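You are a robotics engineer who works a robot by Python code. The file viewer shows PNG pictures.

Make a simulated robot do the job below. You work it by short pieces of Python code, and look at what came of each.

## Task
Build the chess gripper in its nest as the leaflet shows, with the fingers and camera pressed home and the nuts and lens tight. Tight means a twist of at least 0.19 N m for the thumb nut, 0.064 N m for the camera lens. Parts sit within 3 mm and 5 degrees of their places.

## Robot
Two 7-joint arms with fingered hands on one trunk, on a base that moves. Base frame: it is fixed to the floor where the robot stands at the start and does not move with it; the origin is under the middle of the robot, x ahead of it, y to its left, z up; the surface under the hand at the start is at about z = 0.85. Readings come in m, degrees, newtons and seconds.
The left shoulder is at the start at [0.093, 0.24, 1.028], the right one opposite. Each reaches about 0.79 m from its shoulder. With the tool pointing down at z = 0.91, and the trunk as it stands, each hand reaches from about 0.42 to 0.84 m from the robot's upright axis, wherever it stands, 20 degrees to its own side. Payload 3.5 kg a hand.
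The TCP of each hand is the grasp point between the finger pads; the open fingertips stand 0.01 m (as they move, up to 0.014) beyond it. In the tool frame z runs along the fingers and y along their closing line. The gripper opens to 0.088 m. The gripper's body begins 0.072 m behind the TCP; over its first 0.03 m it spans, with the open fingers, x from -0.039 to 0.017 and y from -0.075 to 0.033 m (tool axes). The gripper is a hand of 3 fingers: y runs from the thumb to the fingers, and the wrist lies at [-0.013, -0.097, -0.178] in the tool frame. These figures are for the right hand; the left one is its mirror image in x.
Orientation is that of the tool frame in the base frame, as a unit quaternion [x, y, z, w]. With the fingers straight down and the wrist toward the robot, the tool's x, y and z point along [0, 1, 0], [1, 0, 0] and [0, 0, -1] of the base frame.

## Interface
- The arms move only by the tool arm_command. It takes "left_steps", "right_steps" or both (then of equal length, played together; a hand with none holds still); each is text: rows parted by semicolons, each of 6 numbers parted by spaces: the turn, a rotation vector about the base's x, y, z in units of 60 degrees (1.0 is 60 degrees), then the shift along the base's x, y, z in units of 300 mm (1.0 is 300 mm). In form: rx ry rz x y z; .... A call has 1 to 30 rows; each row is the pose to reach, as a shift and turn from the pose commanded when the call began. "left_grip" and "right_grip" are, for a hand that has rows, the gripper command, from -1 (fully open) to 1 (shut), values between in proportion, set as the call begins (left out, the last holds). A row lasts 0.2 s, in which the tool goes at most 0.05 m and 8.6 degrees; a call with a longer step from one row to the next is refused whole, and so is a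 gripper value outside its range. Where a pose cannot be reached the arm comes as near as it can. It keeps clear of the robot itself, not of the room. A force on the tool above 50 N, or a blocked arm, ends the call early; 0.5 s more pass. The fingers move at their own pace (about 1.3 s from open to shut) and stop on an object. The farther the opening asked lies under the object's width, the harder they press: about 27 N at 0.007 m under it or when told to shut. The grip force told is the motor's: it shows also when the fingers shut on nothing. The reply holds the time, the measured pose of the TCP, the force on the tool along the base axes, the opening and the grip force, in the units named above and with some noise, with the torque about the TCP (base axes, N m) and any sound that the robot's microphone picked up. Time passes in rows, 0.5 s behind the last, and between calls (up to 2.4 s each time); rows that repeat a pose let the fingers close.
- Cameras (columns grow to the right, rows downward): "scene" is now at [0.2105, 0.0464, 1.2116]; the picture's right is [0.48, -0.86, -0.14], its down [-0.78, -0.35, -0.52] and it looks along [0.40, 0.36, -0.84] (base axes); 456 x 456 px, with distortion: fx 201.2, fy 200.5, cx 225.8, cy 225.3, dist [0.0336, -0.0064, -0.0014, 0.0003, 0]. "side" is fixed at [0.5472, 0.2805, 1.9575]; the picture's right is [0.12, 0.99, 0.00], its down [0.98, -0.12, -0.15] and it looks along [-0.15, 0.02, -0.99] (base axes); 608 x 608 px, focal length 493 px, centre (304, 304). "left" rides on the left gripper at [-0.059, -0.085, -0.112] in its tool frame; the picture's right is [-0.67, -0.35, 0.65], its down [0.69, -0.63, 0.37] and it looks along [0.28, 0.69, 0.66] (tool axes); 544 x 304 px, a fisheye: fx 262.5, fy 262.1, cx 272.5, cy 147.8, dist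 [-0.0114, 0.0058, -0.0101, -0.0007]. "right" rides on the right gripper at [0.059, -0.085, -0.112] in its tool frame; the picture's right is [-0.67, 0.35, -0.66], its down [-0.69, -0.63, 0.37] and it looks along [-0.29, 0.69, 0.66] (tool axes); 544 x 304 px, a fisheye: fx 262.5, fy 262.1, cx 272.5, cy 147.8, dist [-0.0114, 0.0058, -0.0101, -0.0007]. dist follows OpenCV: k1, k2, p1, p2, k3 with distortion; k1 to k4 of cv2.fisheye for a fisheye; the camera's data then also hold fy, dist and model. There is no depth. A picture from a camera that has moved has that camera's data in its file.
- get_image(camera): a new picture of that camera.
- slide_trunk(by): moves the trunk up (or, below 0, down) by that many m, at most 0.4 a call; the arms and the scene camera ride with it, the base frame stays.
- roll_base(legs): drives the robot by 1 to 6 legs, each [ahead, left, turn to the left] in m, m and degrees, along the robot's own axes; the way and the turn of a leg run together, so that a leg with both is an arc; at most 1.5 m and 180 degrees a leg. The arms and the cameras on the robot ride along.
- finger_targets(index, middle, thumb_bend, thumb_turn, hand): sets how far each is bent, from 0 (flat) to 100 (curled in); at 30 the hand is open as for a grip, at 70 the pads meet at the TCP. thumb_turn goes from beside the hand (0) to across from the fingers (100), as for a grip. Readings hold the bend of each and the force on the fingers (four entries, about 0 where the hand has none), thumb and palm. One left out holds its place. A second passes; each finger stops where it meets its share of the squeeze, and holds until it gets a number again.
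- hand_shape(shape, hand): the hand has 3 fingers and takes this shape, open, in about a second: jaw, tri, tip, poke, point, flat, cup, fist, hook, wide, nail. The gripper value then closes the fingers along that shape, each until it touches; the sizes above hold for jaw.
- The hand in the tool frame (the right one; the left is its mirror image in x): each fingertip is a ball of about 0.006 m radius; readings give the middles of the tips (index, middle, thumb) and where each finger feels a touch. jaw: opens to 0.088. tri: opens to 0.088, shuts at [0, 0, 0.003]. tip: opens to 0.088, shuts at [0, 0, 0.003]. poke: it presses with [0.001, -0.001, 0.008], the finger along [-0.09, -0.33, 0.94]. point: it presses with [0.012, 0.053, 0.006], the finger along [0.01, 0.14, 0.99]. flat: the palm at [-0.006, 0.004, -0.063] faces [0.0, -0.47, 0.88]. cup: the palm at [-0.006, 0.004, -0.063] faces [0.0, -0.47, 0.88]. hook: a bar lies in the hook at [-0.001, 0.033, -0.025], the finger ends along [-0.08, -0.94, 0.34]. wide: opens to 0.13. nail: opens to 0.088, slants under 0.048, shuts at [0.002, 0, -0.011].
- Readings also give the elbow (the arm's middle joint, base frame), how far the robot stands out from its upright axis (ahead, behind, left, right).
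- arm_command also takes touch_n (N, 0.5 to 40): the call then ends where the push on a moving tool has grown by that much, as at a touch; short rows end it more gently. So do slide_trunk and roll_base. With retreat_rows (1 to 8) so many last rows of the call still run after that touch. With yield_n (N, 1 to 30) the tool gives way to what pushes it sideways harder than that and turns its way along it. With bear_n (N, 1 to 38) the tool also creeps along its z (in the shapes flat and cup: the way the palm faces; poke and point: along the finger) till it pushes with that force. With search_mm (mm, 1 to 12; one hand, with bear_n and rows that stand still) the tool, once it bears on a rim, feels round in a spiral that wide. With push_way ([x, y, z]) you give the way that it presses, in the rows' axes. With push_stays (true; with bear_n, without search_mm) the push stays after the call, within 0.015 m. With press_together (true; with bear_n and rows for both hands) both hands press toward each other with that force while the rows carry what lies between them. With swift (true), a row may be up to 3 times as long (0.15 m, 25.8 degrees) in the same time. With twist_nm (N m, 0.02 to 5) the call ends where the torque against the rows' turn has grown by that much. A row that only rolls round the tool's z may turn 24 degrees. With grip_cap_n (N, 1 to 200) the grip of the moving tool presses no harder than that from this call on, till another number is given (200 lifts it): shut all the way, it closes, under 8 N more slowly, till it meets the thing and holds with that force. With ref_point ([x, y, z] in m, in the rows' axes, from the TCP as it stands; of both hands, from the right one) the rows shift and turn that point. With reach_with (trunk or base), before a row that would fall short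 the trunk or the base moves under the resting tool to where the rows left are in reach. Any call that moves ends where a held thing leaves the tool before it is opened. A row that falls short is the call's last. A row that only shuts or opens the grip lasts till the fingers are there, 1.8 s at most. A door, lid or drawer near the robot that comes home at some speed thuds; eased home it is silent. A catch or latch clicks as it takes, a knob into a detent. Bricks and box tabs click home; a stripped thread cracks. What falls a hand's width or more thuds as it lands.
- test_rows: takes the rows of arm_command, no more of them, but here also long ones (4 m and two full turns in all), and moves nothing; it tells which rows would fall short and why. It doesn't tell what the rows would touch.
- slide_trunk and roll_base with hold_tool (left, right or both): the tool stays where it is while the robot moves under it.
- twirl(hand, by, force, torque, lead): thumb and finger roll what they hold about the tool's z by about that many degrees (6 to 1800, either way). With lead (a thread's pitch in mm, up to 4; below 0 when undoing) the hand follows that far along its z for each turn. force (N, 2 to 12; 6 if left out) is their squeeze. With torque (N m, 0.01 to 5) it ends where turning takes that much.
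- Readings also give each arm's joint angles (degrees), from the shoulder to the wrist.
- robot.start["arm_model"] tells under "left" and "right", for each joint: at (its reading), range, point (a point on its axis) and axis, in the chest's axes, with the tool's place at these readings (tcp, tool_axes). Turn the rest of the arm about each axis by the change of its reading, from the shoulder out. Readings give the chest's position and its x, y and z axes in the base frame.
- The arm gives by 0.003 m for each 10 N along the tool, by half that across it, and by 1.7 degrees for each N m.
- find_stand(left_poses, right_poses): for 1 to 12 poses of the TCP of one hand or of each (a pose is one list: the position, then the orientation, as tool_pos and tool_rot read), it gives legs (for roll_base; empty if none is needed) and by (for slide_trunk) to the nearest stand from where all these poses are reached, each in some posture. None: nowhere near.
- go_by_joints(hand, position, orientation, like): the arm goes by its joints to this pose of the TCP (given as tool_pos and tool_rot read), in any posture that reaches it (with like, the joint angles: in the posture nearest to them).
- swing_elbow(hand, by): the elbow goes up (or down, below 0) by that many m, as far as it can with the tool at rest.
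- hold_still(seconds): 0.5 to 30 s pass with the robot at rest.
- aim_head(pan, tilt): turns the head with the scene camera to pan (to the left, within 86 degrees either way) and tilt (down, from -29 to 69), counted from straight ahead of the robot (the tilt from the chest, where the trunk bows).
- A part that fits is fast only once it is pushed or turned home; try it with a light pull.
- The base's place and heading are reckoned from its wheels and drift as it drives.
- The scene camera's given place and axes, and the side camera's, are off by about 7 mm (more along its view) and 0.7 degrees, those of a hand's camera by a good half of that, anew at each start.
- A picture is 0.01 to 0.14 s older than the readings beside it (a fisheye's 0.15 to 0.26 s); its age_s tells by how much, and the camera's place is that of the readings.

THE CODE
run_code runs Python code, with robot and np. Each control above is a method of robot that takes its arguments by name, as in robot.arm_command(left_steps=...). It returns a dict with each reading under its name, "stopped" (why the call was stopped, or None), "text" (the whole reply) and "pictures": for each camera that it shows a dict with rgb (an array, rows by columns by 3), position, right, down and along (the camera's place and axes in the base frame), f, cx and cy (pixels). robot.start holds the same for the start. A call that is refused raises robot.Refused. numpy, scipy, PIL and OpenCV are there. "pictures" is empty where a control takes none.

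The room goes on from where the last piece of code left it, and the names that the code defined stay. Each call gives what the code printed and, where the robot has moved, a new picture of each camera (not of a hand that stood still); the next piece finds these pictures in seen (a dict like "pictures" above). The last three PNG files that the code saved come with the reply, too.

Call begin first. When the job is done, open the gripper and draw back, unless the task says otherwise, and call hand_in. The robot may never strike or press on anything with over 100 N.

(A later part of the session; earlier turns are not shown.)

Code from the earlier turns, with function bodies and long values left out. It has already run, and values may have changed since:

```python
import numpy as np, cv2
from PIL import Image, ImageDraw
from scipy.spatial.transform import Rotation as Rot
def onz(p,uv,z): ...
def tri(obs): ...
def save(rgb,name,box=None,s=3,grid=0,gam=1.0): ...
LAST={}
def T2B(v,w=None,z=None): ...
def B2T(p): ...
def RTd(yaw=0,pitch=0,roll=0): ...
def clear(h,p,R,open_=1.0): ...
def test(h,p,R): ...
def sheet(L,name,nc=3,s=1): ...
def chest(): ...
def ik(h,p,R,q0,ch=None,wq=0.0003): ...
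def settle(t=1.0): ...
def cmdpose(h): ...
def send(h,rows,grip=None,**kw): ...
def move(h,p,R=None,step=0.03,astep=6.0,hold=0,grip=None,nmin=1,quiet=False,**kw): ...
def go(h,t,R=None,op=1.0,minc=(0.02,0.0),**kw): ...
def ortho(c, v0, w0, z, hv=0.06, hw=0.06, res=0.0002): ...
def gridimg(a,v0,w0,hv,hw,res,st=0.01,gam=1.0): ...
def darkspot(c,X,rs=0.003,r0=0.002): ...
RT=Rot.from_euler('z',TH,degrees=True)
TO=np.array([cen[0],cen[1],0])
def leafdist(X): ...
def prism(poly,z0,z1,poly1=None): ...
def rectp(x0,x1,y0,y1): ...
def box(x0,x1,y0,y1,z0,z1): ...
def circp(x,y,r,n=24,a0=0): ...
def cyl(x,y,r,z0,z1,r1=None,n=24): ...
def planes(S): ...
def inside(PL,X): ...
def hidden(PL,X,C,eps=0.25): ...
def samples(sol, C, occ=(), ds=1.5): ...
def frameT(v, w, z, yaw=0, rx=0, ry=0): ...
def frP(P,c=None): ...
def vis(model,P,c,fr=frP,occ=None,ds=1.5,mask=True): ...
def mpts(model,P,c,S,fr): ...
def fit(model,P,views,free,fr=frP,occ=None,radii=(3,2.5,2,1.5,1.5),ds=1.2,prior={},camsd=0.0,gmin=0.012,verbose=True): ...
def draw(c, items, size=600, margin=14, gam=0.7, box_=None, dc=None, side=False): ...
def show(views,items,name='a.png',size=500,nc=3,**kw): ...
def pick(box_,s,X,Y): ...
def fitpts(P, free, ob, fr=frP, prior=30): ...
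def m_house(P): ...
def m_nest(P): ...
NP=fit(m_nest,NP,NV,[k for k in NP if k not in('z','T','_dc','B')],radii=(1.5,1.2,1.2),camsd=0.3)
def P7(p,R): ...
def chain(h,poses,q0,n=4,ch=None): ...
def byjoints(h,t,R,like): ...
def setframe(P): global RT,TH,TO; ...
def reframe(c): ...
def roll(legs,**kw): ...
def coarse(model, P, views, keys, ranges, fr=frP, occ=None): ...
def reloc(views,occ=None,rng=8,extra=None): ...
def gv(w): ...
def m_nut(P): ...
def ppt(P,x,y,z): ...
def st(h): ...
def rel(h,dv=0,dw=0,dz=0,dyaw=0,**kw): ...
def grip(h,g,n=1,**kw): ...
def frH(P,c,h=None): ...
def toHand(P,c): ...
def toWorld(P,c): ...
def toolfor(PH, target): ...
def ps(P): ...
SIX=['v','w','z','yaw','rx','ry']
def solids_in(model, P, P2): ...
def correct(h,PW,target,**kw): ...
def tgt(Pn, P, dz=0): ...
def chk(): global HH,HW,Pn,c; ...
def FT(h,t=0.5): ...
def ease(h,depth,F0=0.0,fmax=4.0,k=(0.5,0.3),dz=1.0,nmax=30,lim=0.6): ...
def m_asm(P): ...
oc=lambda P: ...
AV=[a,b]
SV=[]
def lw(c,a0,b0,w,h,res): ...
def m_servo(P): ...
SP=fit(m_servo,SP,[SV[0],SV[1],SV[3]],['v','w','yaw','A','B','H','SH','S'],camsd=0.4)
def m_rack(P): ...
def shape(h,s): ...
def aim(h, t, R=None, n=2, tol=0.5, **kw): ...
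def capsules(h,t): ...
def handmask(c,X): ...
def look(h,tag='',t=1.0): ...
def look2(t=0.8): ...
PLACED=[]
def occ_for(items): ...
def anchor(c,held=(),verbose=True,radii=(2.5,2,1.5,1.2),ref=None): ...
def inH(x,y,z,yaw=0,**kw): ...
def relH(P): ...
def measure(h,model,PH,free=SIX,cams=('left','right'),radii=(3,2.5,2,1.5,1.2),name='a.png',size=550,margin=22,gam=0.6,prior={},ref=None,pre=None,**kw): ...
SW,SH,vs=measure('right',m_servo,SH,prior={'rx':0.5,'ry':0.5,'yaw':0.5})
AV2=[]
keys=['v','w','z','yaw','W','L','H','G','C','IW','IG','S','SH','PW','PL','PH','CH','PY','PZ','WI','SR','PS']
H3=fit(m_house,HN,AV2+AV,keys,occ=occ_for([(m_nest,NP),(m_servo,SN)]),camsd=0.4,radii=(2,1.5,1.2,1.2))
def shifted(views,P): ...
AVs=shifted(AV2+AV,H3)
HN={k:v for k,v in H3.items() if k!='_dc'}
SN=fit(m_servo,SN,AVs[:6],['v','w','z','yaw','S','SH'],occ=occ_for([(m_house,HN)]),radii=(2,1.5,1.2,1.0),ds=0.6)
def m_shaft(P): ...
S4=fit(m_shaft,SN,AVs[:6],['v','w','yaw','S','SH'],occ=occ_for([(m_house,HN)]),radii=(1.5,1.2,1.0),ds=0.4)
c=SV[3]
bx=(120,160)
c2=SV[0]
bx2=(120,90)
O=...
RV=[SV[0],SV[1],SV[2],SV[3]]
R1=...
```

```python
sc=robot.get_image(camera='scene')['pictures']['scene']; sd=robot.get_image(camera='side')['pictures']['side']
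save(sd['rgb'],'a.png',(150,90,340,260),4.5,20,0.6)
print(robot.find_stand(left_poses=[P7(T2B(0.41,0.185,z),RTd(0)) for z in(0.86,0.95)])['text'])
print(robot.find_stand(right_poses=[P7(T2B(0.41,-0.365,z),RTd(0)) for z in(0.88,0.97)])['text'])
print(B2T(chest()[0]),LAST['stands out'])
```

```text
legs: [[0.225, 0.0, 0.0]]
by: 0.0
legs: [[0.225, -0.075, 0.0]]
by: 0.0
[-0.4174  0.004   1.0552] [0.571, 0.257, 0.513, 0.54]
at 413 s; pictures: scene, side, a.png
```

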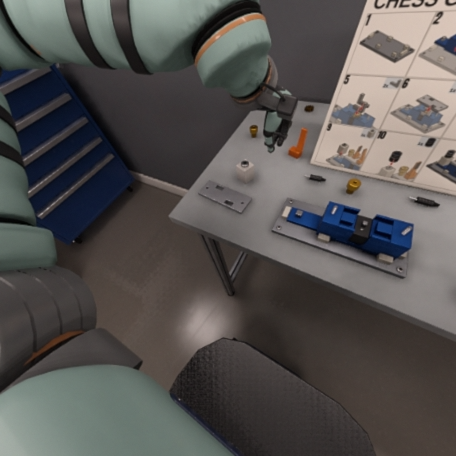

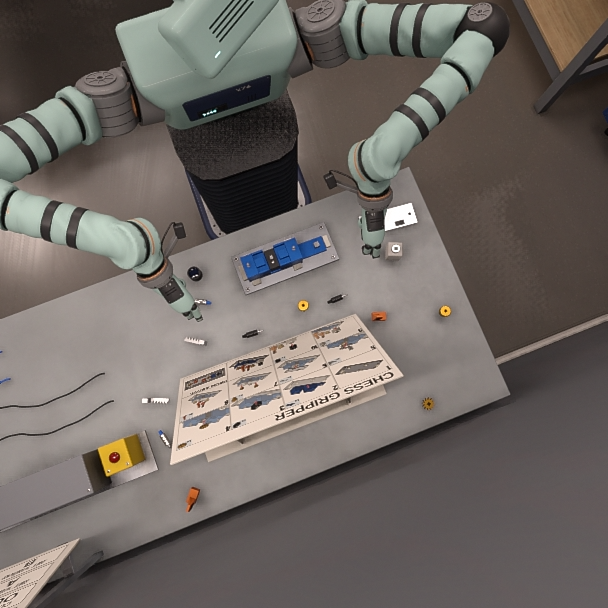

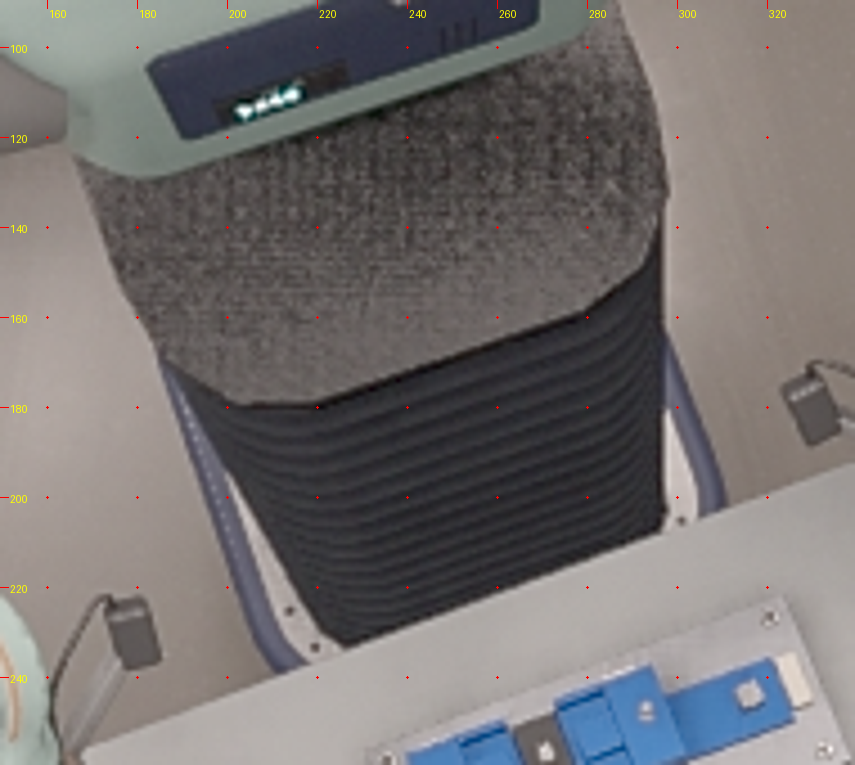

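```python
for a,b in[((279,158),(244,341)),((220,179),(339,402)),((292,149),(223,338)),((203,179),(366,431))]:
    X,e=tri([(sd,np.array(a,float)),(sc,np.array(b,float))]); print(B2T(X),e)
for uv in[(250,225),(300,205)]: print('table edge',B2T(onz(sd,uv,0.85)))
cp,cR=chest()
for f in(0.12,0.14,0.16):
    ch=(cp+RT.apply([f,0,0]),cR)
    for y in(-15,0,15,30):
        q,e,ea,m=ik('left',T2B(0.41,0.185,0.86),RTd(y),np.array([120,60,-110,60,-100,60,-140.]),ch); print(f,y,q.round(0),round(e*1000,1),round(m))
```

```text
[-0.2597  0.0792  0.8165] [array([-1.4,  0.4]), array([-1.7, -1.3])]
[-0.2618 -0.0744  0.821 ] [array([-1.8, -0.5]), array([-2.7, -3.7])]
[-0.2737  0.1176  0.8074] [array([-1.8,  0.8]), array([-2.3, -1.4])]
[-0.2754 -0.1114  0.8227] [array([-1.2, -0.5]), array([-2., -3.])]
table edge [-0.1136 -0.0435  0.85  ]
table edge [-0.1166  0.0829  0.85  ]
0.12 -15 [ 107.   46. -103.   54.  -90.   44. -172.] 1.8 0
0.12 0 [ 111.   44. -111.   55.  -97.   47. -150.] 0.0 22
0.12 15 [ 113.   40. -114.   54. -105.   55. -132.] 0.0 33
0.12 30 [ 112.   36. -110.   48. -114.   69. -123.] 0.0 37
0.14 -15 [ 110.   50. -107.   62.  -90.   42. -167.] 0.0 5
0.14 0 [ 113.   48. -111.   64. -104.   48. -142.] 0.0 30
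0.14 15 [ 116.   44. -116.   63. -109.   55. -125.] 0.0 31
0.14 30 [ 114.   40. -111.   59. -118.   69. -117.] 0.0 36
0.16 -15 [ 115.   53. -114.   70.  -90.   38. -159.] 0.0 13
0.16 0 [ 115.   51. -114.   72. -107.   46. -135.] 0.0 33
0.16 15 [ 118.   47. -117.   71. -113.   55. -119.] 0.0 30
0.16 30 [ 113.   44. -106.   67. -126.   74. -113.] 0.0 38
at 413 s; pictures: none, as the robot has not moved
```

```python
go('right',(0.0,-0.22,0.99),RTd(10))
go('left',(-0.0,0.16,0.99),RTd(-10),op=0.1)
roll([[0.12,0,0]])
go('left',(0.12,0.10,0.99),RTd(-25),op=0.1); a=look('left')
def reloc2(views,rng=7):
    global HN
    P=coarse(m_house,HN,views,['v','w'],[np.arange(-rng,rng+.1,1.0)]*2,occ=occ_for([(m_nest,NP)]+PLACED))
    P=fit(m_house,P,views,['v','w','yaw'],occ=occ_for([(m_nest,NP)]+PLACED),radii=(2.5,2,1.5,1.2),camsd=0.4,prior={'yaw':0.5})
    dy=P['yaw']-HN['yaw']; o=np.array([P['v'],P['w'],0])-Rot.from_euler('z',dy,degrees=True).apply([HN['v'],HN['w'],0])
    print('frame shift',o.round(1),round(dy,2)); setframe(dict(v=o[0],w=o[1],yaw=dy))
    for c in views: c['frame']=(TO.copy(),RT)
reloc2([a]); show([a],[(m_house,HN)],size=500)
shape('left','tip'); grip('left',gv(0.042))
GV=[]
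go('left',(0.25,0.22,0.98),RTd(5),op=0.5)
for t,y in [((0.37,0.24,0.92),5),((0.41,0.24,0.90),10),((0.42,0.19,0.91),15)]:
    try: go('left',t,RTd(y),op=0.5)
    except RuntimeError as e: print(t,str(e)[:200]); continue
    GV.append(look('left','gear')); print(LAST['left_joint angles'])
sheet(GV,'b.png',3)
```

```text
roll None [-0.0687, 0.1853, 13.1] [-0.3533  0.0022  0.    ]
fit n 710 med px 0.28 inl 0.87 v=-3.43(0.40) w=-31.27(0.40) yaw=-0.35(0.04)
 cam shifts [[-0.0, 0.0, 0.5]]
frame shift [-3.7  0.6  0. ] 0.01
left T [122.9 100.  990.7] F [ 0.2  0.3 -0.3] M [ 0.   -0.03  0.01] w 0.083 gf 0.1 ff [0.0, 0.0, 0.0, 0.1, 0.0, 0.1] tips [[-0.1, 48.9, 1.6], [8.0, -3.8, -39.0], [-1.0, -50.3, 1.3]]
left T [122.9 100.  990.7] F [0.3 0.2 0.3] M [-0.01  0.   -0.01] w 0.0421 gf 0.1 ff [0.1, 0.0, 0.1, 0.0, 0.1, 0.1] tips [[0.5, 25.4, 3.1], [8.0, -3.8, -39.0], [0.0, -27.9, 3.4]]
[112.1, 61.7, -97.3, 75.7, -116.7, 62.8, -144.8]
[109.2, 52.2, -97.0, 59.5, -114.8, 62.2, -146.8]
(0.42, 0.19, 0.91) clearance [0.0107 0.041 ]
at 430 s; pictures: scene, right, left, side, a.png, b.png
```

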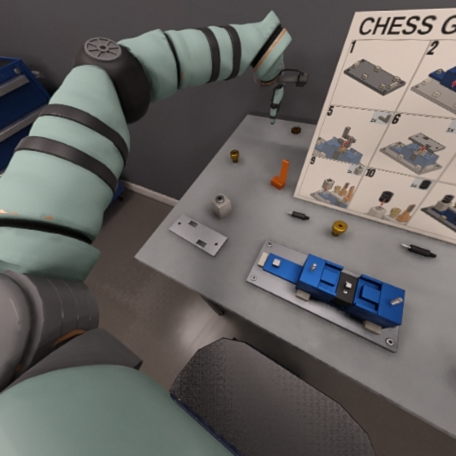

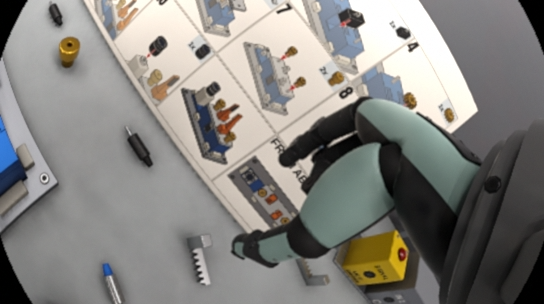

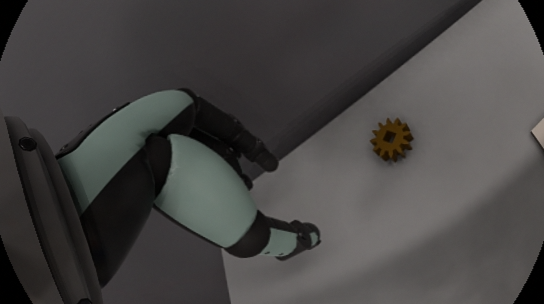

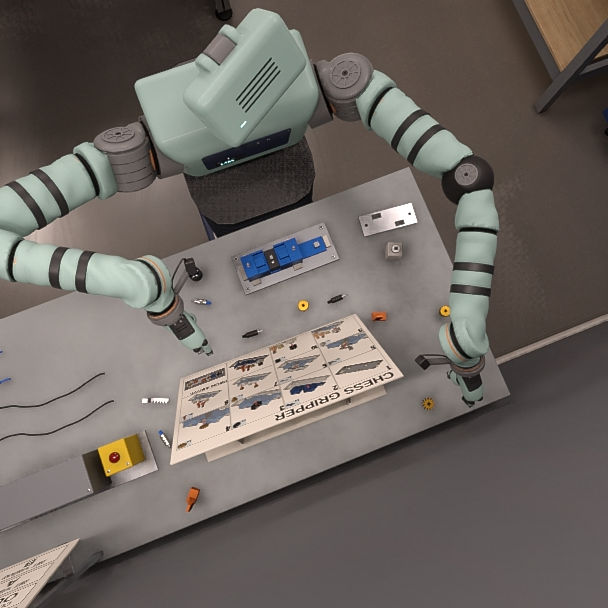

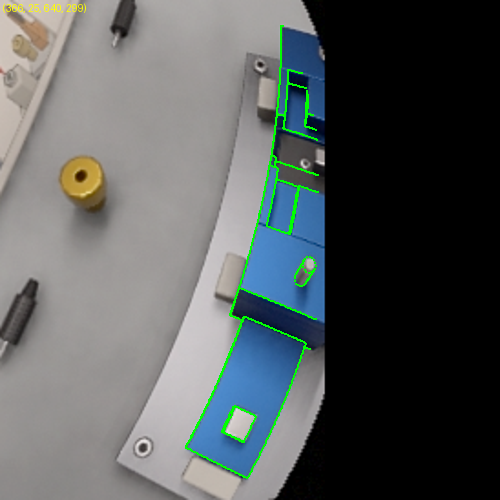

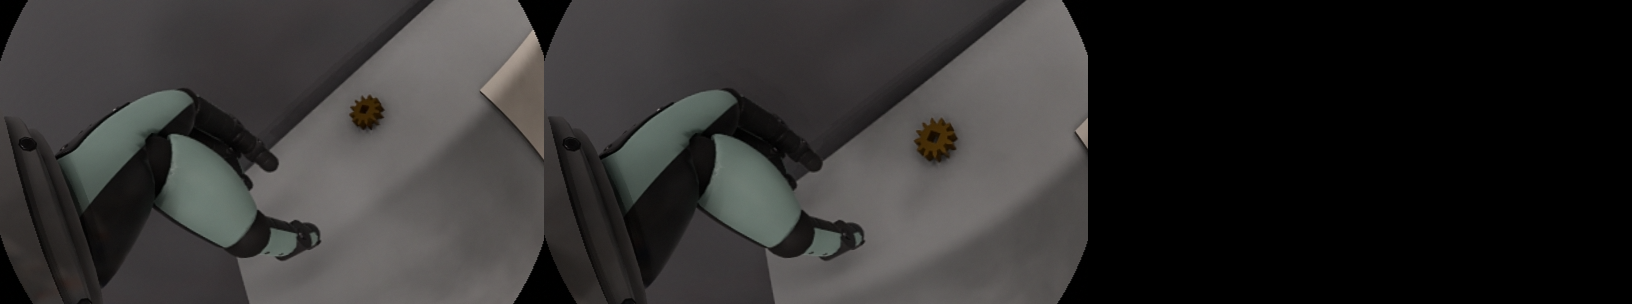

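```python
try: go('left',(0.43,0.225,0.90),RTd(0),op=0.5); GV.append(look('left','gear')); print(LAST['left_joint angles'])
except RuntimeError as e: print(str(e)[:200])
X,e=tri([(GV[0],np.array([364.5,109.5])),(GV[1],np.array([390,137.]))]); print(B2T(X),e)
t=B2T(onz(GV[1],(390,137),0.859)); print(t)
ims=[np.asarray(gridimg(ortho(c,t[0],t[1],0.859,0.02,0.02,0.00008),t[0],t[1],0.02,0.02,0.00008,gam=0.5)) for c in GV]
Image.fromarray(np.hstack(ims)).save('a.png')
```

```text
[106.8, 47.1, -92.5, 48.2, -106.2, 59.2, -165.1]
[0.4223 0.1774 0.8605] [array([-0.1,  0. ]), array([ 0.1, -0. ])]
[0.4232 0.1776 0.859 ]
at 432 s; pictures: scene, left, side, a.png
```

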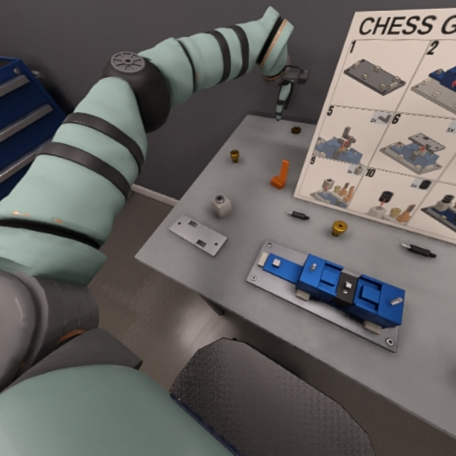

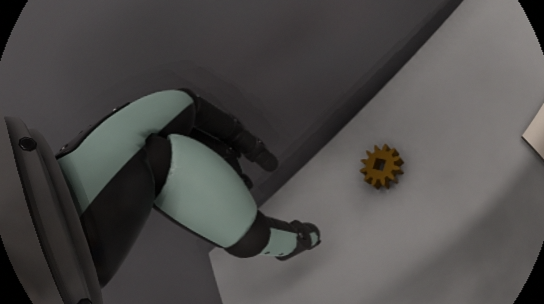

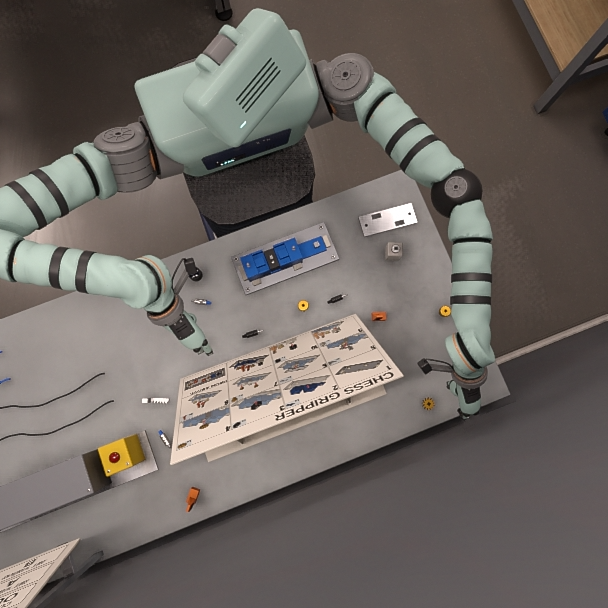

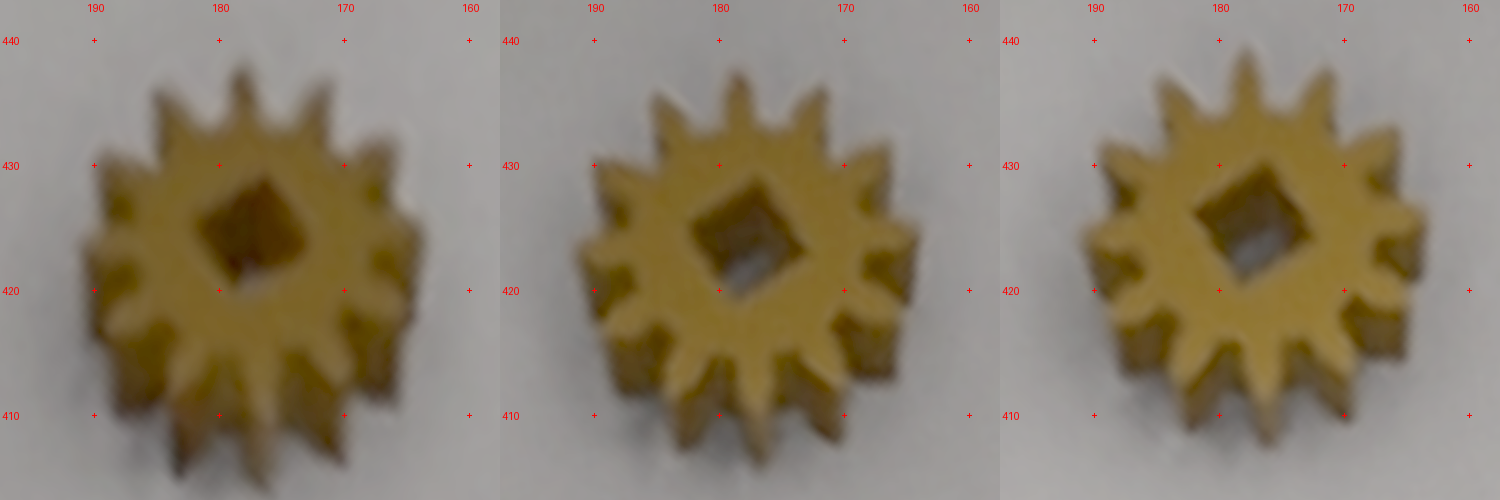

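```python
def m_gear(P):
    S=[]; h=P['S']; rr=P['rr']
    for k in range(12):
        a=np.radians(30*k); a0,a1=a-np.pi/12,a+np.pi/12; u=lambda t:np.array([np.cos(t),np.sin(t)]); sq=lambda t:u(t)*h/max(abs(np.cos(t)),abs(np.sin(t)))
        S.append(prism([sq(a0),u(a0)*rr,u(a1)*rr,sq(a1)],0,P['H'])); e,n=u(a),u(a+np.pi/2); r0=rr*np.cos(np.pi/12)
        S.append(prism([e*r0-n*P['t0'],e*P['ro']-n*P['t1'],e*P['ro']+n*P['t1'],e*r0+n*P['t0']],0,P['H']))
    return S
GP=dict(v=423.5,w=177.5,z=850,yaw=33,S=3.5,rr=9.3,ro=13.8,t0=1.8,t1=0.4,H=10)
GP=fit(m_gear,GP,GV,['v','w','yaw','S','rr','ro','t0','t1','H'],camsd=0.4,radii=(2,1.5,1.2,1.0),ds=0.7)
show(GV,[(m_gear,GP)],size=450,margin=5,gam=0.5)
for y,ro in[(18,0),(18,-10),(18,-15),(18,-20),(-12,0)]:
    p=T2B(GP['v']*1e-3,GP['w']*1e-3,0.86); R=RTd(y,0,ro); print(y,ro,np.round(clear('left',p,R,0.4),3),B2T(p+R.apply([0.013,-0.097,-0.178])),B2T(p+R.apply([-0.059,-0.085,-0.112])),test('left',p,R)[:130])
```

```text
fit n 1525 med px 0.20 inl 0.88 v=424.02(0.28) w=177.49(0.23) yaw=33.27(0.13) S=3.60(0.06) rr=9.42(0.06) ro=13.75(0.05) t0=1.91(0.06) t1=0.51(0.05) H=9.81(0.14)
 cam shifts [[0.2, 0.0, 0.1], [0.3, -0.3, 0.3], [-0.5, 0.3, -0.4]]
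18 0 [0.005 0.   ] [0.3277 0.1599 1.038 ] [0.3614 0.0951 0.972 ] every row is in reach
left fingertips at the last pose, as now bent (base frame): [[0.66, 0.56, 0.858], [0.63, 0.55, 0.9], [0.614,
18 -10 [ 0.028 -0.002] [0.3183 0.1891 1.033 ] [0.3551 0.1145 0.9805] every row is in reach
left fingertips at the last pose, as now bent (base frame): [[0.661, 0.56, 0.858], [0.626, 0.556, 0.898], [0
18 -15 [ 0.04  -0.002] [0.3136 0.2033 1.0286] [0.3518 0.1246 0.9835] every row is in reach
left fingertips at the last pose, as now bent (base frame): [[0.661, 0.559, 0.858], [0.624, 0.558, 0.897], [
18 -20 [ 0.053 -0.003] [0.3092 0.217  1.0228] [0.3485 0.1349 0.9854] every row is in reach
left fingertips at the last pose, as now bent (base frame): [[0.661, 0.559, 0.858], [0.623, 0.561, 0.895], [
-12 0 [0.051 0.   ] [0.3318 0.2104 1.038 ] [0.3286 0.1375 0.972 ] left hand would fall short: row 2 (row 2: joint 7 at its end (1 is at the shoulder); short by 0.005 m and 1.0 degrees; another pos
at 432 s; pictures: scene, side, a.png
```

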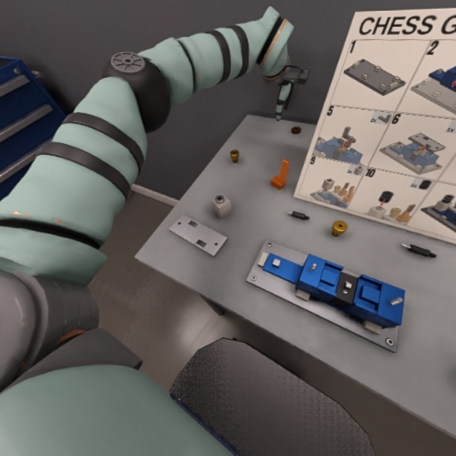

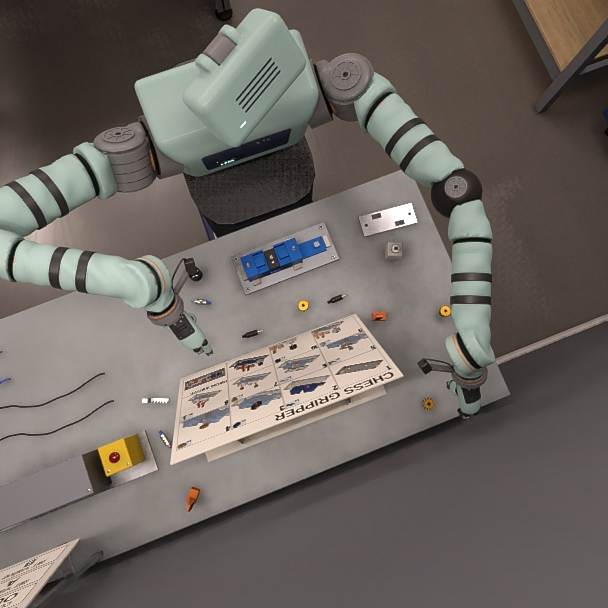

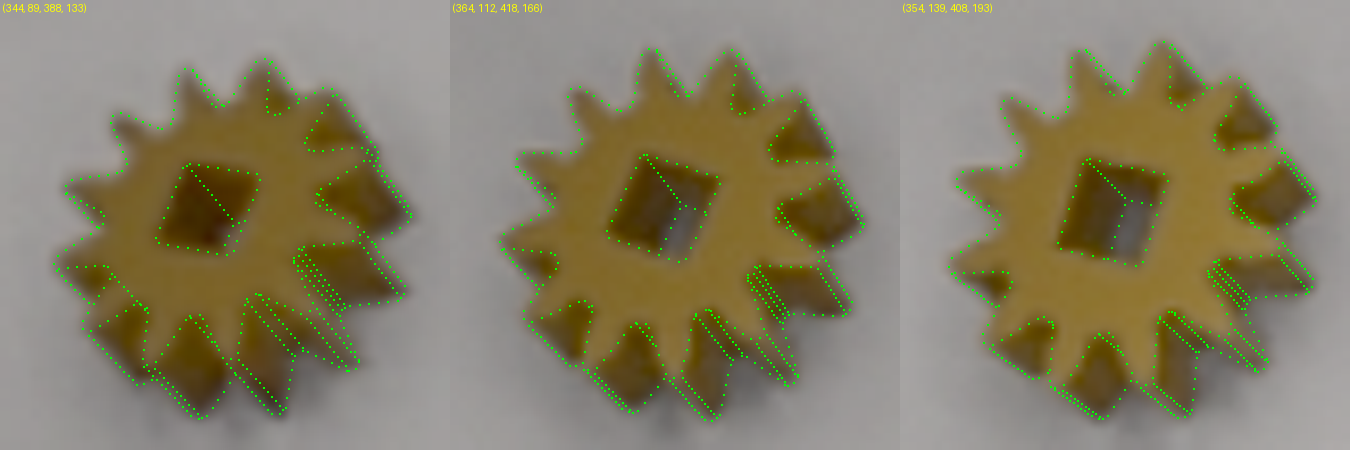

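```python
Rg=RTd(GP['yaw']-15,0,-15)
def tipmid(h):
    t=np.array(LAST[h+'_fingertips']); return (t[0]+t[2])/2
def tcp_for(P,z,R,off=(0,-0.0012,0.0032)):
    return B2T(T2B(ppt(P,0,0,z))-R.apply(off))
t=tcp_for(GP,30,Rg); go('left',(t[0]-0.005,t[1]+0.02,t[2]+0.01),Rg,op=0.4,step=0.01,astep=3); go('left',t,Rg,op=0.4,step=0.008)
c=look('left'); G1=fit(m_gear,GP,[c],['v','w','yaw'],ds=0.7); st('left')
t=tcp_for(G1,8,Rg); r=go('left',t,Rg,op=0.4,minc=(0.02,-0.01),step=0.003,touch_n=2,quiet=False)
c=look('left'); G2=fit(m_gear,G1,[c],['v','w','z','yaw'],ds=0.7,prior={'z':0.5}); st('left')
def tipsrel(c,P):
    o,R=frP(P); return (R.inv().apply(c['tp']+c['tR'].apply(c['tips'])-o)*1000).round(1)
print(tipsrel(c,G2))
show([c],[(m_gear,G2)],size=600,margin=30,gam=0.5)
```

```text
fit n 368 med px 0.14 inl 0.86 v=424.32(0.06) w=177.16(0.05) yaw=33.72(0.26)
left T [425.6 178.1 883.9] F [ 0.1  0.2 -0.3] M [ 0.01 -0.01  0.  ] w 0.0421 gf 0.1 ff [0.0, 0.0, 0.1, 0.0, 0.0, 0.0] tips [[-0.5, 26.7, 3.9], [8.0, -3.8, -39.0], [0.0, -27.9, 3.4]]
left T [0.426  0.1767 0.8613] err mm [ 0.8 -1.6  0.2] ang 0.5 F [-0.7  0.5 -0.2] w 0.0421 stop: None
fit n 417 med px 0.25 inl 0.81 v=424.06(0.22) w=176.36(0.14) z=849.94(0.37) yaw=33.61(0.22)
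left T [425.9 176.9 861.3] F [-0.   0.1  0.2] M [-0.01 -0.02 -0.03] w 0.0421 gf 0.0 ff [0.0, 0.0, 0.1, 0.0, 0.0, 0.0] tips [[-0.5, 26.7, 3.9], [8.0, -3.8, -39.0], [0.0, -27.9, 3.4]]
[[ 27.4  -8.7   8.2]
 [  2.8  18.   47.3]
 [-25.1   6.5   8.2]]
at 439 s; pictures: scene, left, side, a.png
```

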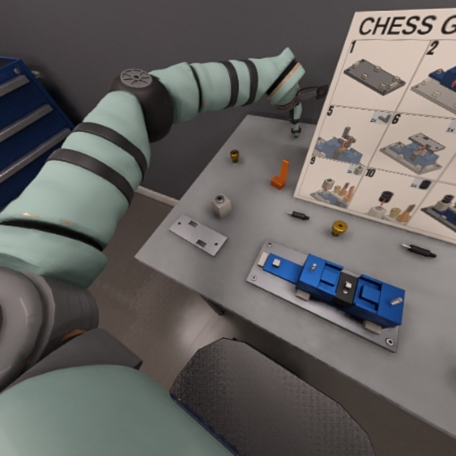

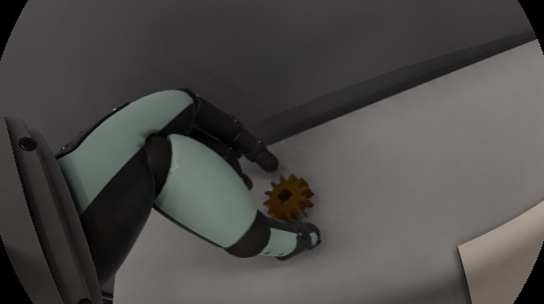

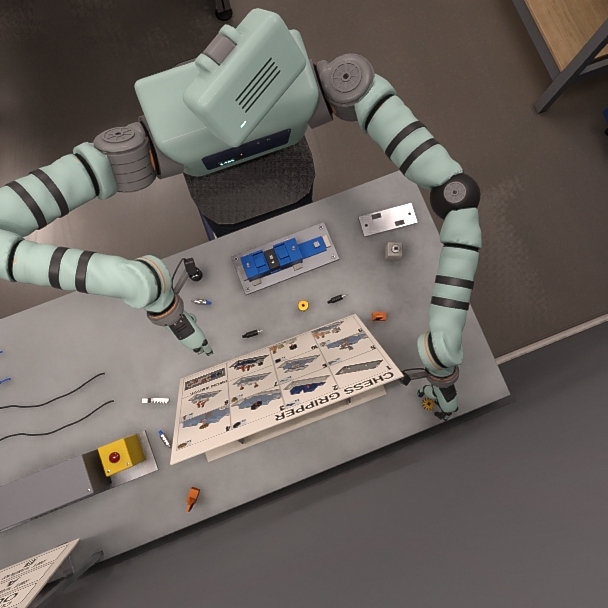

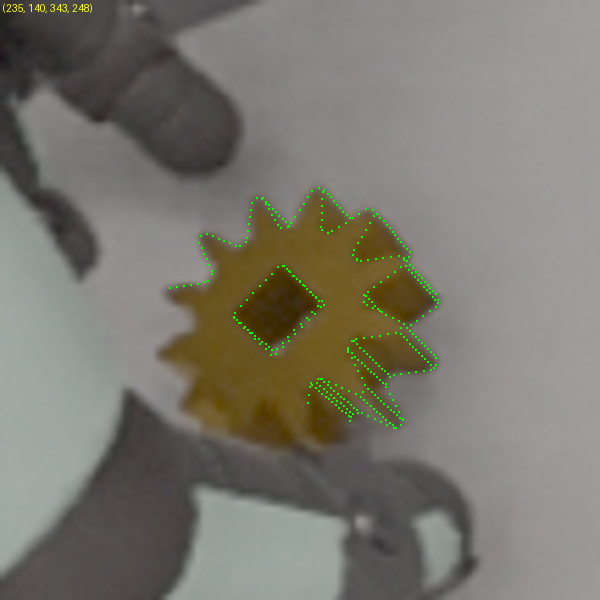

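```python
r=rel('left',dv=-1.0,dw=0.3,dz=-1.6,step=0.0005,touch_n=2,quiet=False); settle(0.5); st('left')
grip('left',1.0,grip_cap_n=8); c0=look('left')
rel('left',dz=15,step=0.004); c=look('left'); st('left')
Q=toHand(G2,c0); print(ps(Q))
Q=coarse(m_gear,Q,[c],['v','w','yaw'],[np.arange(-3,3.1,0.75)]*2+[np.arange(-12,12.1,3)],fr=frH)
GH=fit(m_gear,Q,[c],SIX,fr=frH,radii=(2.5,2,1.5,1.2),ds=0.6,prior={'z':1.0,'rx':3,'ry':3}); print(ps(toWorld(GH,c)),tipsrel(c,toWorld(GH,c)))
show([c],[(m_gear,GH,frH)],size=600,margin=25,gam=0.5)
```

```text
left T [0.4254 0.1786 0.8615] err mm [1.3 0.  2. ] ang 0.4 F [0.2 0.1 0.8] w 0.0421 stop: None
left T [426.1 179.5 860.9] F [-0.2 -0.   0.4] M [0.01 0.01 0.02] w 0.0418 gf 0.1 ff [0.0, 0.0, 0.1, 0.0, 0.4, 0.0] tips [[-0.5, 26.7, 3.9], [8.0, -3.8, -39.0], [0.5, -27.5, 2.3]]
left T [426.  179.5 861.3] F [ 0.1 -0.8 -0. ] M [-0.04  0.01  0.02] w 0.0206 gf 8.1 ff [8.3, 0.0, 0.0, 0.1, 8.6, 0.0] tips [[-0.6, 16.4, 2.6], [7.9, -3.0, -46.9], [0.4, -17.3, 2.5]]
left T [424.9 178.  875. ] F [-0.  -0.1 -0.2] M [ 0.01 -0.01  0.02] w 0.0207 gf 8.1 ff [8.9, 0.0, 0.0, 0.0, 8.7, 0.1] tips [[-0.6, 16.4, 2.6], [7.7, -1.9, -49.2], [0.4, -17.3, 2.5]]
v=-2.76 w=0.43 z=-11.36 yaw=14.98 rx=14.31 ry=-3.52
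fit n 307 med px 0.27 inl 0.81 v=-0.55(0.45) w=2.12(0.26) z=-10.54(0.58) yaw=15.40(0.42) rx=15.10(0.71) ry=-2.92(0.92)
v=424.55 w=177.10 z=864.17 yaw=33.79 rx=0.77 ry=0.72 [[ 16.   -5.    8.7]
 [  3.2  21.1  56.1]
 [-16.2   5.    7.8]]
at 446 s; pictures: scene, left, side, a.png
```

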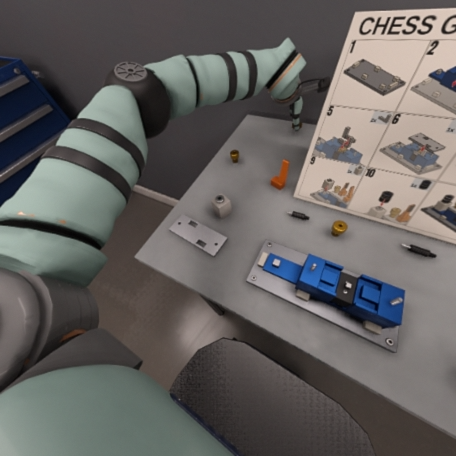

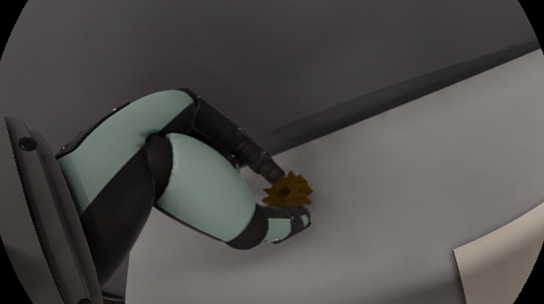

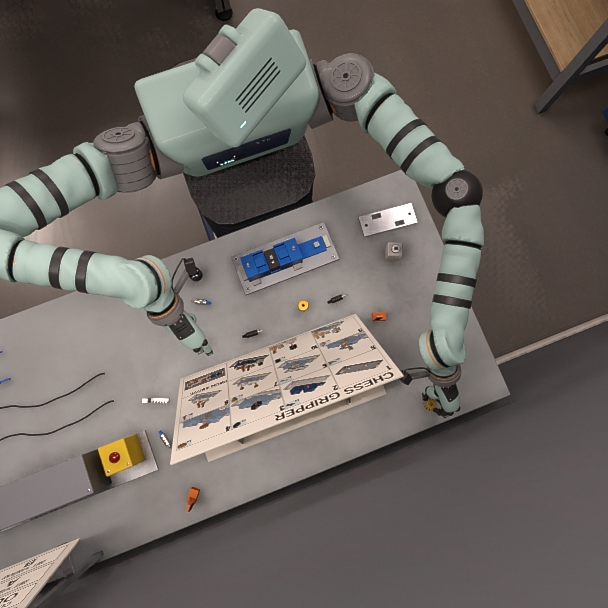

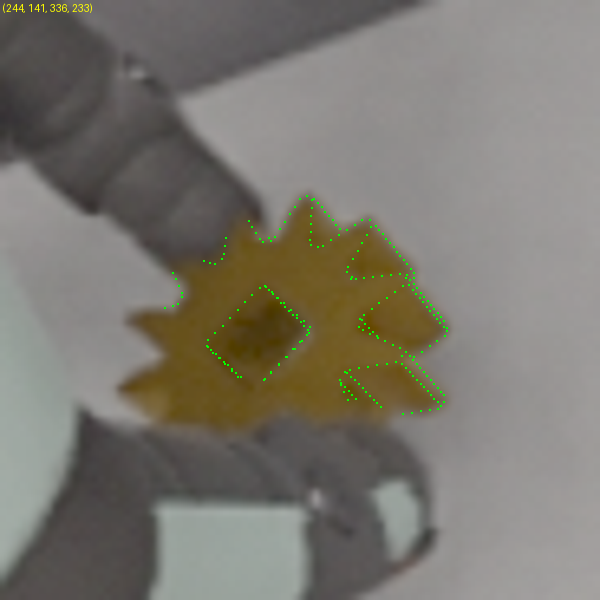

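```python
go('left',(0.41,0.23,0.93),op=0.3,step=0.012)
go('left',(0.24,0.23,0.98),op=0.3,step=0.02)
go('left',(0.17,0.15,0.98),RTd(-15,0,-15),op=0.3,step=0.02)
roll([[-0.12,0,0]])
go('right',(0.04,-0.17,0.96),RTd(30),op=0.6); b=look('right'); a=look('left',t=0)
reloc2([a,b]); st('left')
GH.pop('_dc',None); GH=fit(m_gear,GH,[a],SIX,fr=frH,radii=(2,1.5,1.2),ds=0.6,prior={'z':1.0,'rx':2,'ry':2})
show([a,b],[(m_house,HN)],size=500)
```

```text
roll None [-0.182, 0.1609, 13.2] [-0.4655  0.0059  0.    ]
fit n 2452 med px 0.22 inl 0.87 v=3.26(0.29) w=-32.08(0.29) yaw=-0.29(0.03)
 cam shifts [[-0.2, 0.7, 0.5], [0.2, -0.7, 0.5]]
frame shift [ 3.  -0.2  0. ] 0.06
left T [ 49.1 153.  980.7] F [ 0.1  0.  -0.2] M [0.   0.02 0.02] w 0.0203 gf 4.1 ff [5.6, 0.0, 0.0, 0.0, 4.5, 0.0] tips [[0.1, 15.9, 3.5], [8.1, -3.0, -46.5], [0.5, -17.8, 2.7]]
fit n 358 med px 0.19 inl 0.88 v=-0.51(0.38) w=2.01(0.23) z=-10.69(0.48) yaw=14.63(0.34) rx=15.21(0.55) ry=-4.48(0.66)
at 457 s; pictures: scene, right, left, side, a.png
```

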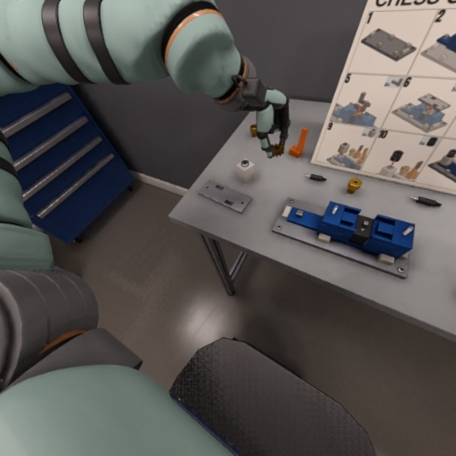

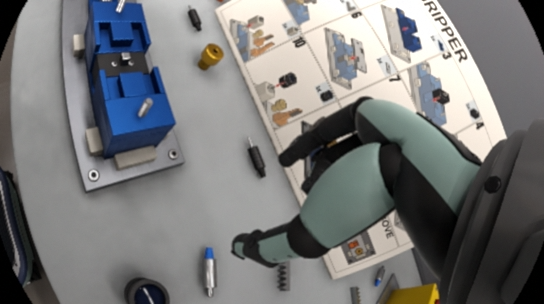

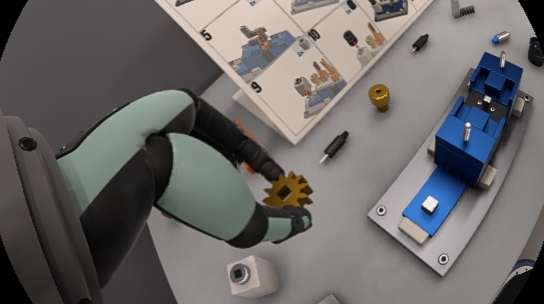

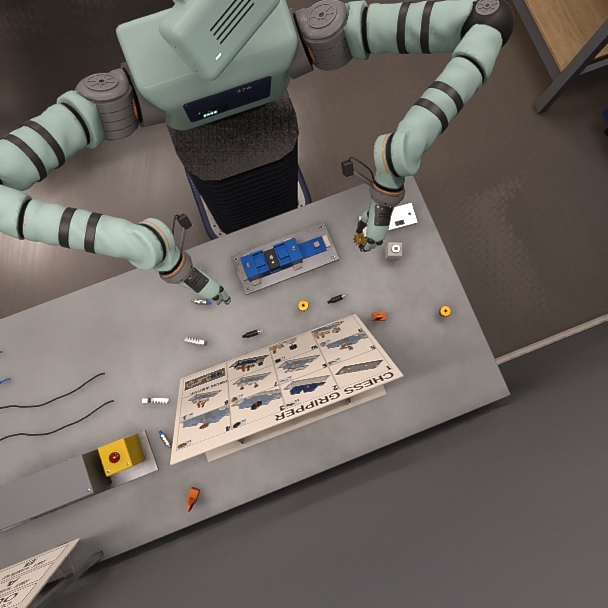

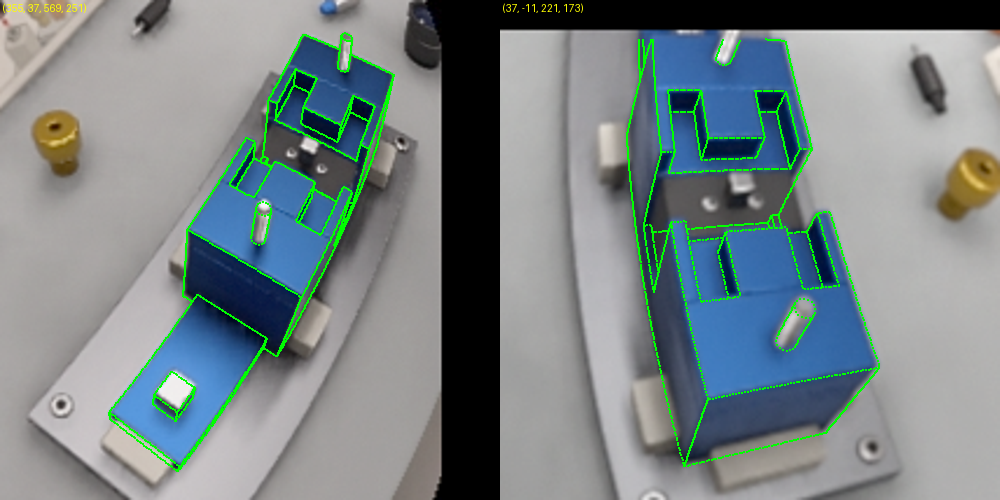

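```python
GH.pop('_dc',None)
grip('left',1.0,grip_cap_n=8)
go('right',(0.04,-0.15,0.945),RTd(35),op=0.6)
GT=inH(-0.4,0.4,38.5,0.8)
p,R=toolfor(GH,dict(GT,z=GT['z']+50)); go('left',B2T(p),R,op=0.3,step=0.015)
p,R=toolfor(GH,dict(GT,z=GT['z']+16)); go('left',B2T(p),R,op=0.3,step=0.008)
GW,GH,vs=measure('left',m_gear,GH,prior={'rx':2,'ry':2},pre=2); st('left')
```

```text
left T [ 49.  153.1 980.7] F [ 0.   0.1 -0.2] M [0.   0.02 0.01] w 0.0203 gf 3.0 ff [5.4, 0.0, 0.0, 0.0, 4.5, 0.0] tips [[0.1, 15.9, 3.5], [8.1, -3.0, -46.5], [0.5, -17.8, 2.7]]
anchor left [-0.4 -0.3  0.4]; anchor right [ 1.   0.2 -0.7]; fit n 648 med px 0.29 inl 0.81 v=-0.19(0.10) w=-31.69(0.07) z=913.24(0.10) yaw=0.49(0.28) rx=0.69(0.48) ry=0.09(0.52)
 in housing: x=-0.44 y=0.18 z=54.96 yaw=0.84 rx=0.69 ry=0.09
 in hand: v=-0.38 w=2.12 z=-10.81 yaw=14.75 rx=15.75 ry=-4.41
left T [  0.7 -32.  924.7] F [-0.1 -0.2 -0.5] M [0.04 0.03 0.02] w 0.0203 gf 3.8 ff [5.5, 0.0, 0.0, 0.2, 4.5, 0.0] tips [[0.1, 15.9, 3.5], [8.1, -3.0, -46.5], [0.5, -17.8, 2.7]]
at 465 s; pictures: scene, right, left, side, a.png
```

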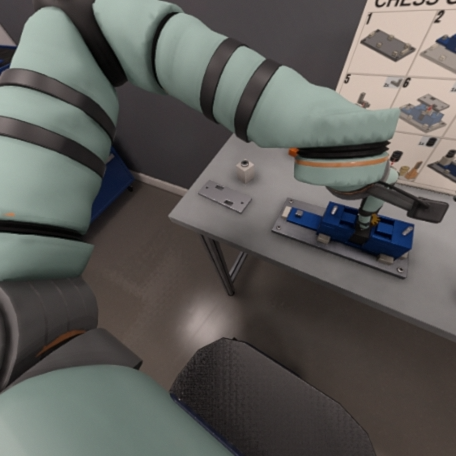

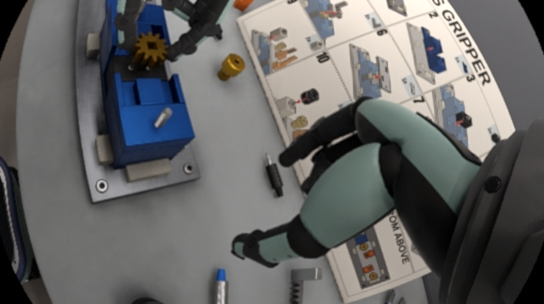

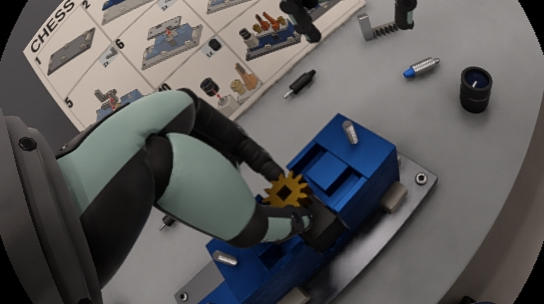

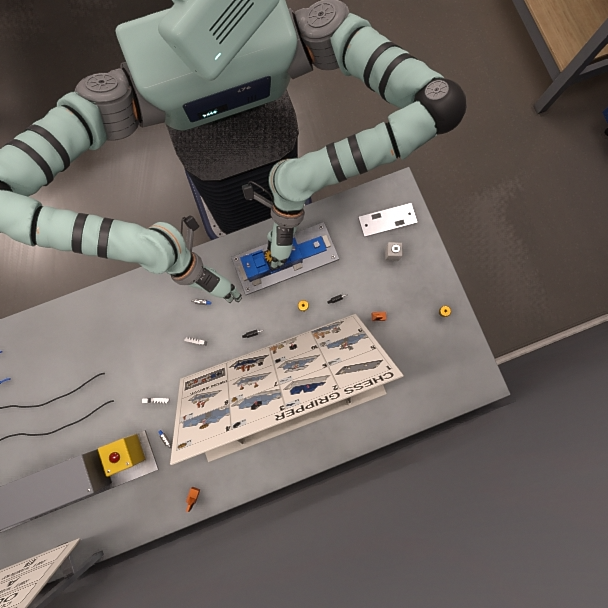

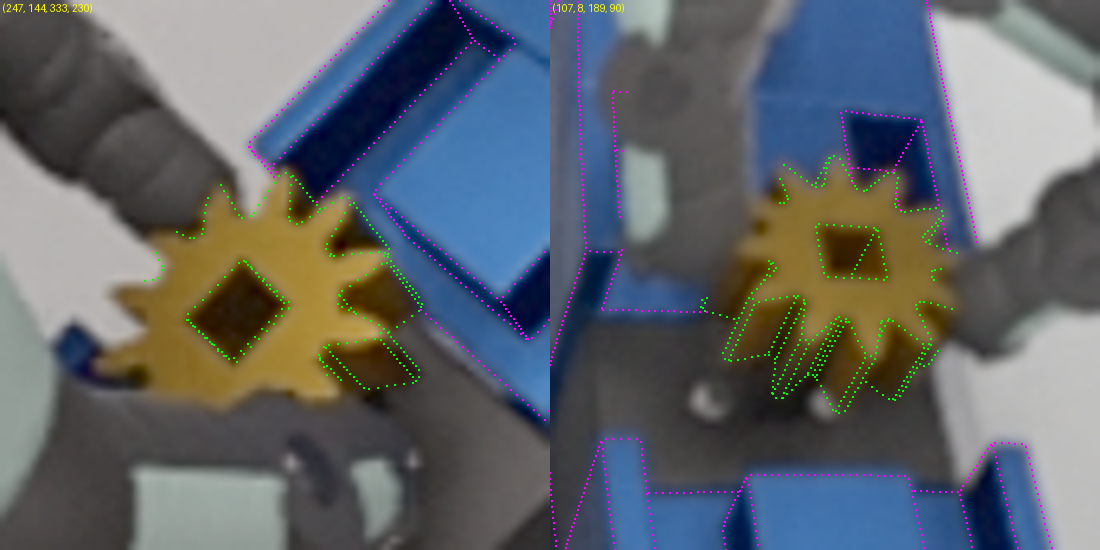

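```python
def soft(PW,T,g=0.6):
    Q=dict(T)
    for k in('v','w','yaw','rx','ry'): Q[k]=PW.get(k,0)+g*(T.get(k,0)-PW.get(k,0))
    return Q
def servo(h,model,PW,PH,T,n=4,tol=0.3,atol=1.2,g=0.6,name=None,**kw):
    for i in range(n):
        e=np.array([PW.get(k,0)-T.get(k,0) for k in SIX])
        if i and np.abs(e[:2]).max()<tol and abs(e[2])<1.0 and np.abs(e[3:]).max()<atol: break
        correct(h,PW,soft(PW,T,1.0 if np.abs(e[:2]).max()>2 else g),step=0.004)
        PW,PH,vs=measure(h,model,PH,name=name,verbose=False,**kw)
    return PW,PH,vs
GW,GH,vs=servo('left',m_gear,GW,GH,dict(GT,z=GT['z']+11.5),prior={'rx':2,'ry':2})
```

```text
anchor left [ 1.2  0.3 -0.3]; anchor right [ 1.   0.2 -0.8];  in housing: x=-1.31 y=-0.04 z=50.14 yaw=0.93 rx=0.46 ry=0.25
 in hand: v=-0.54 w=2.09 z=-10.73 yaw=15.00 rx=15.95 ry=-4.07
anchor left [ 0.   0.5 -0.2]; anchor right [ 1.   0.1 -0.7];  in housing: x=-0.30 y=0.24 z=50.15 yaw=1.10 rx=0.27 ry=-0.17
 in hand: v=-0.31 w=2.24 z=-10.91 yaw=15.04 rx=16.17 ry=-4.31
at 468 s; pictures: scene, left, side
```

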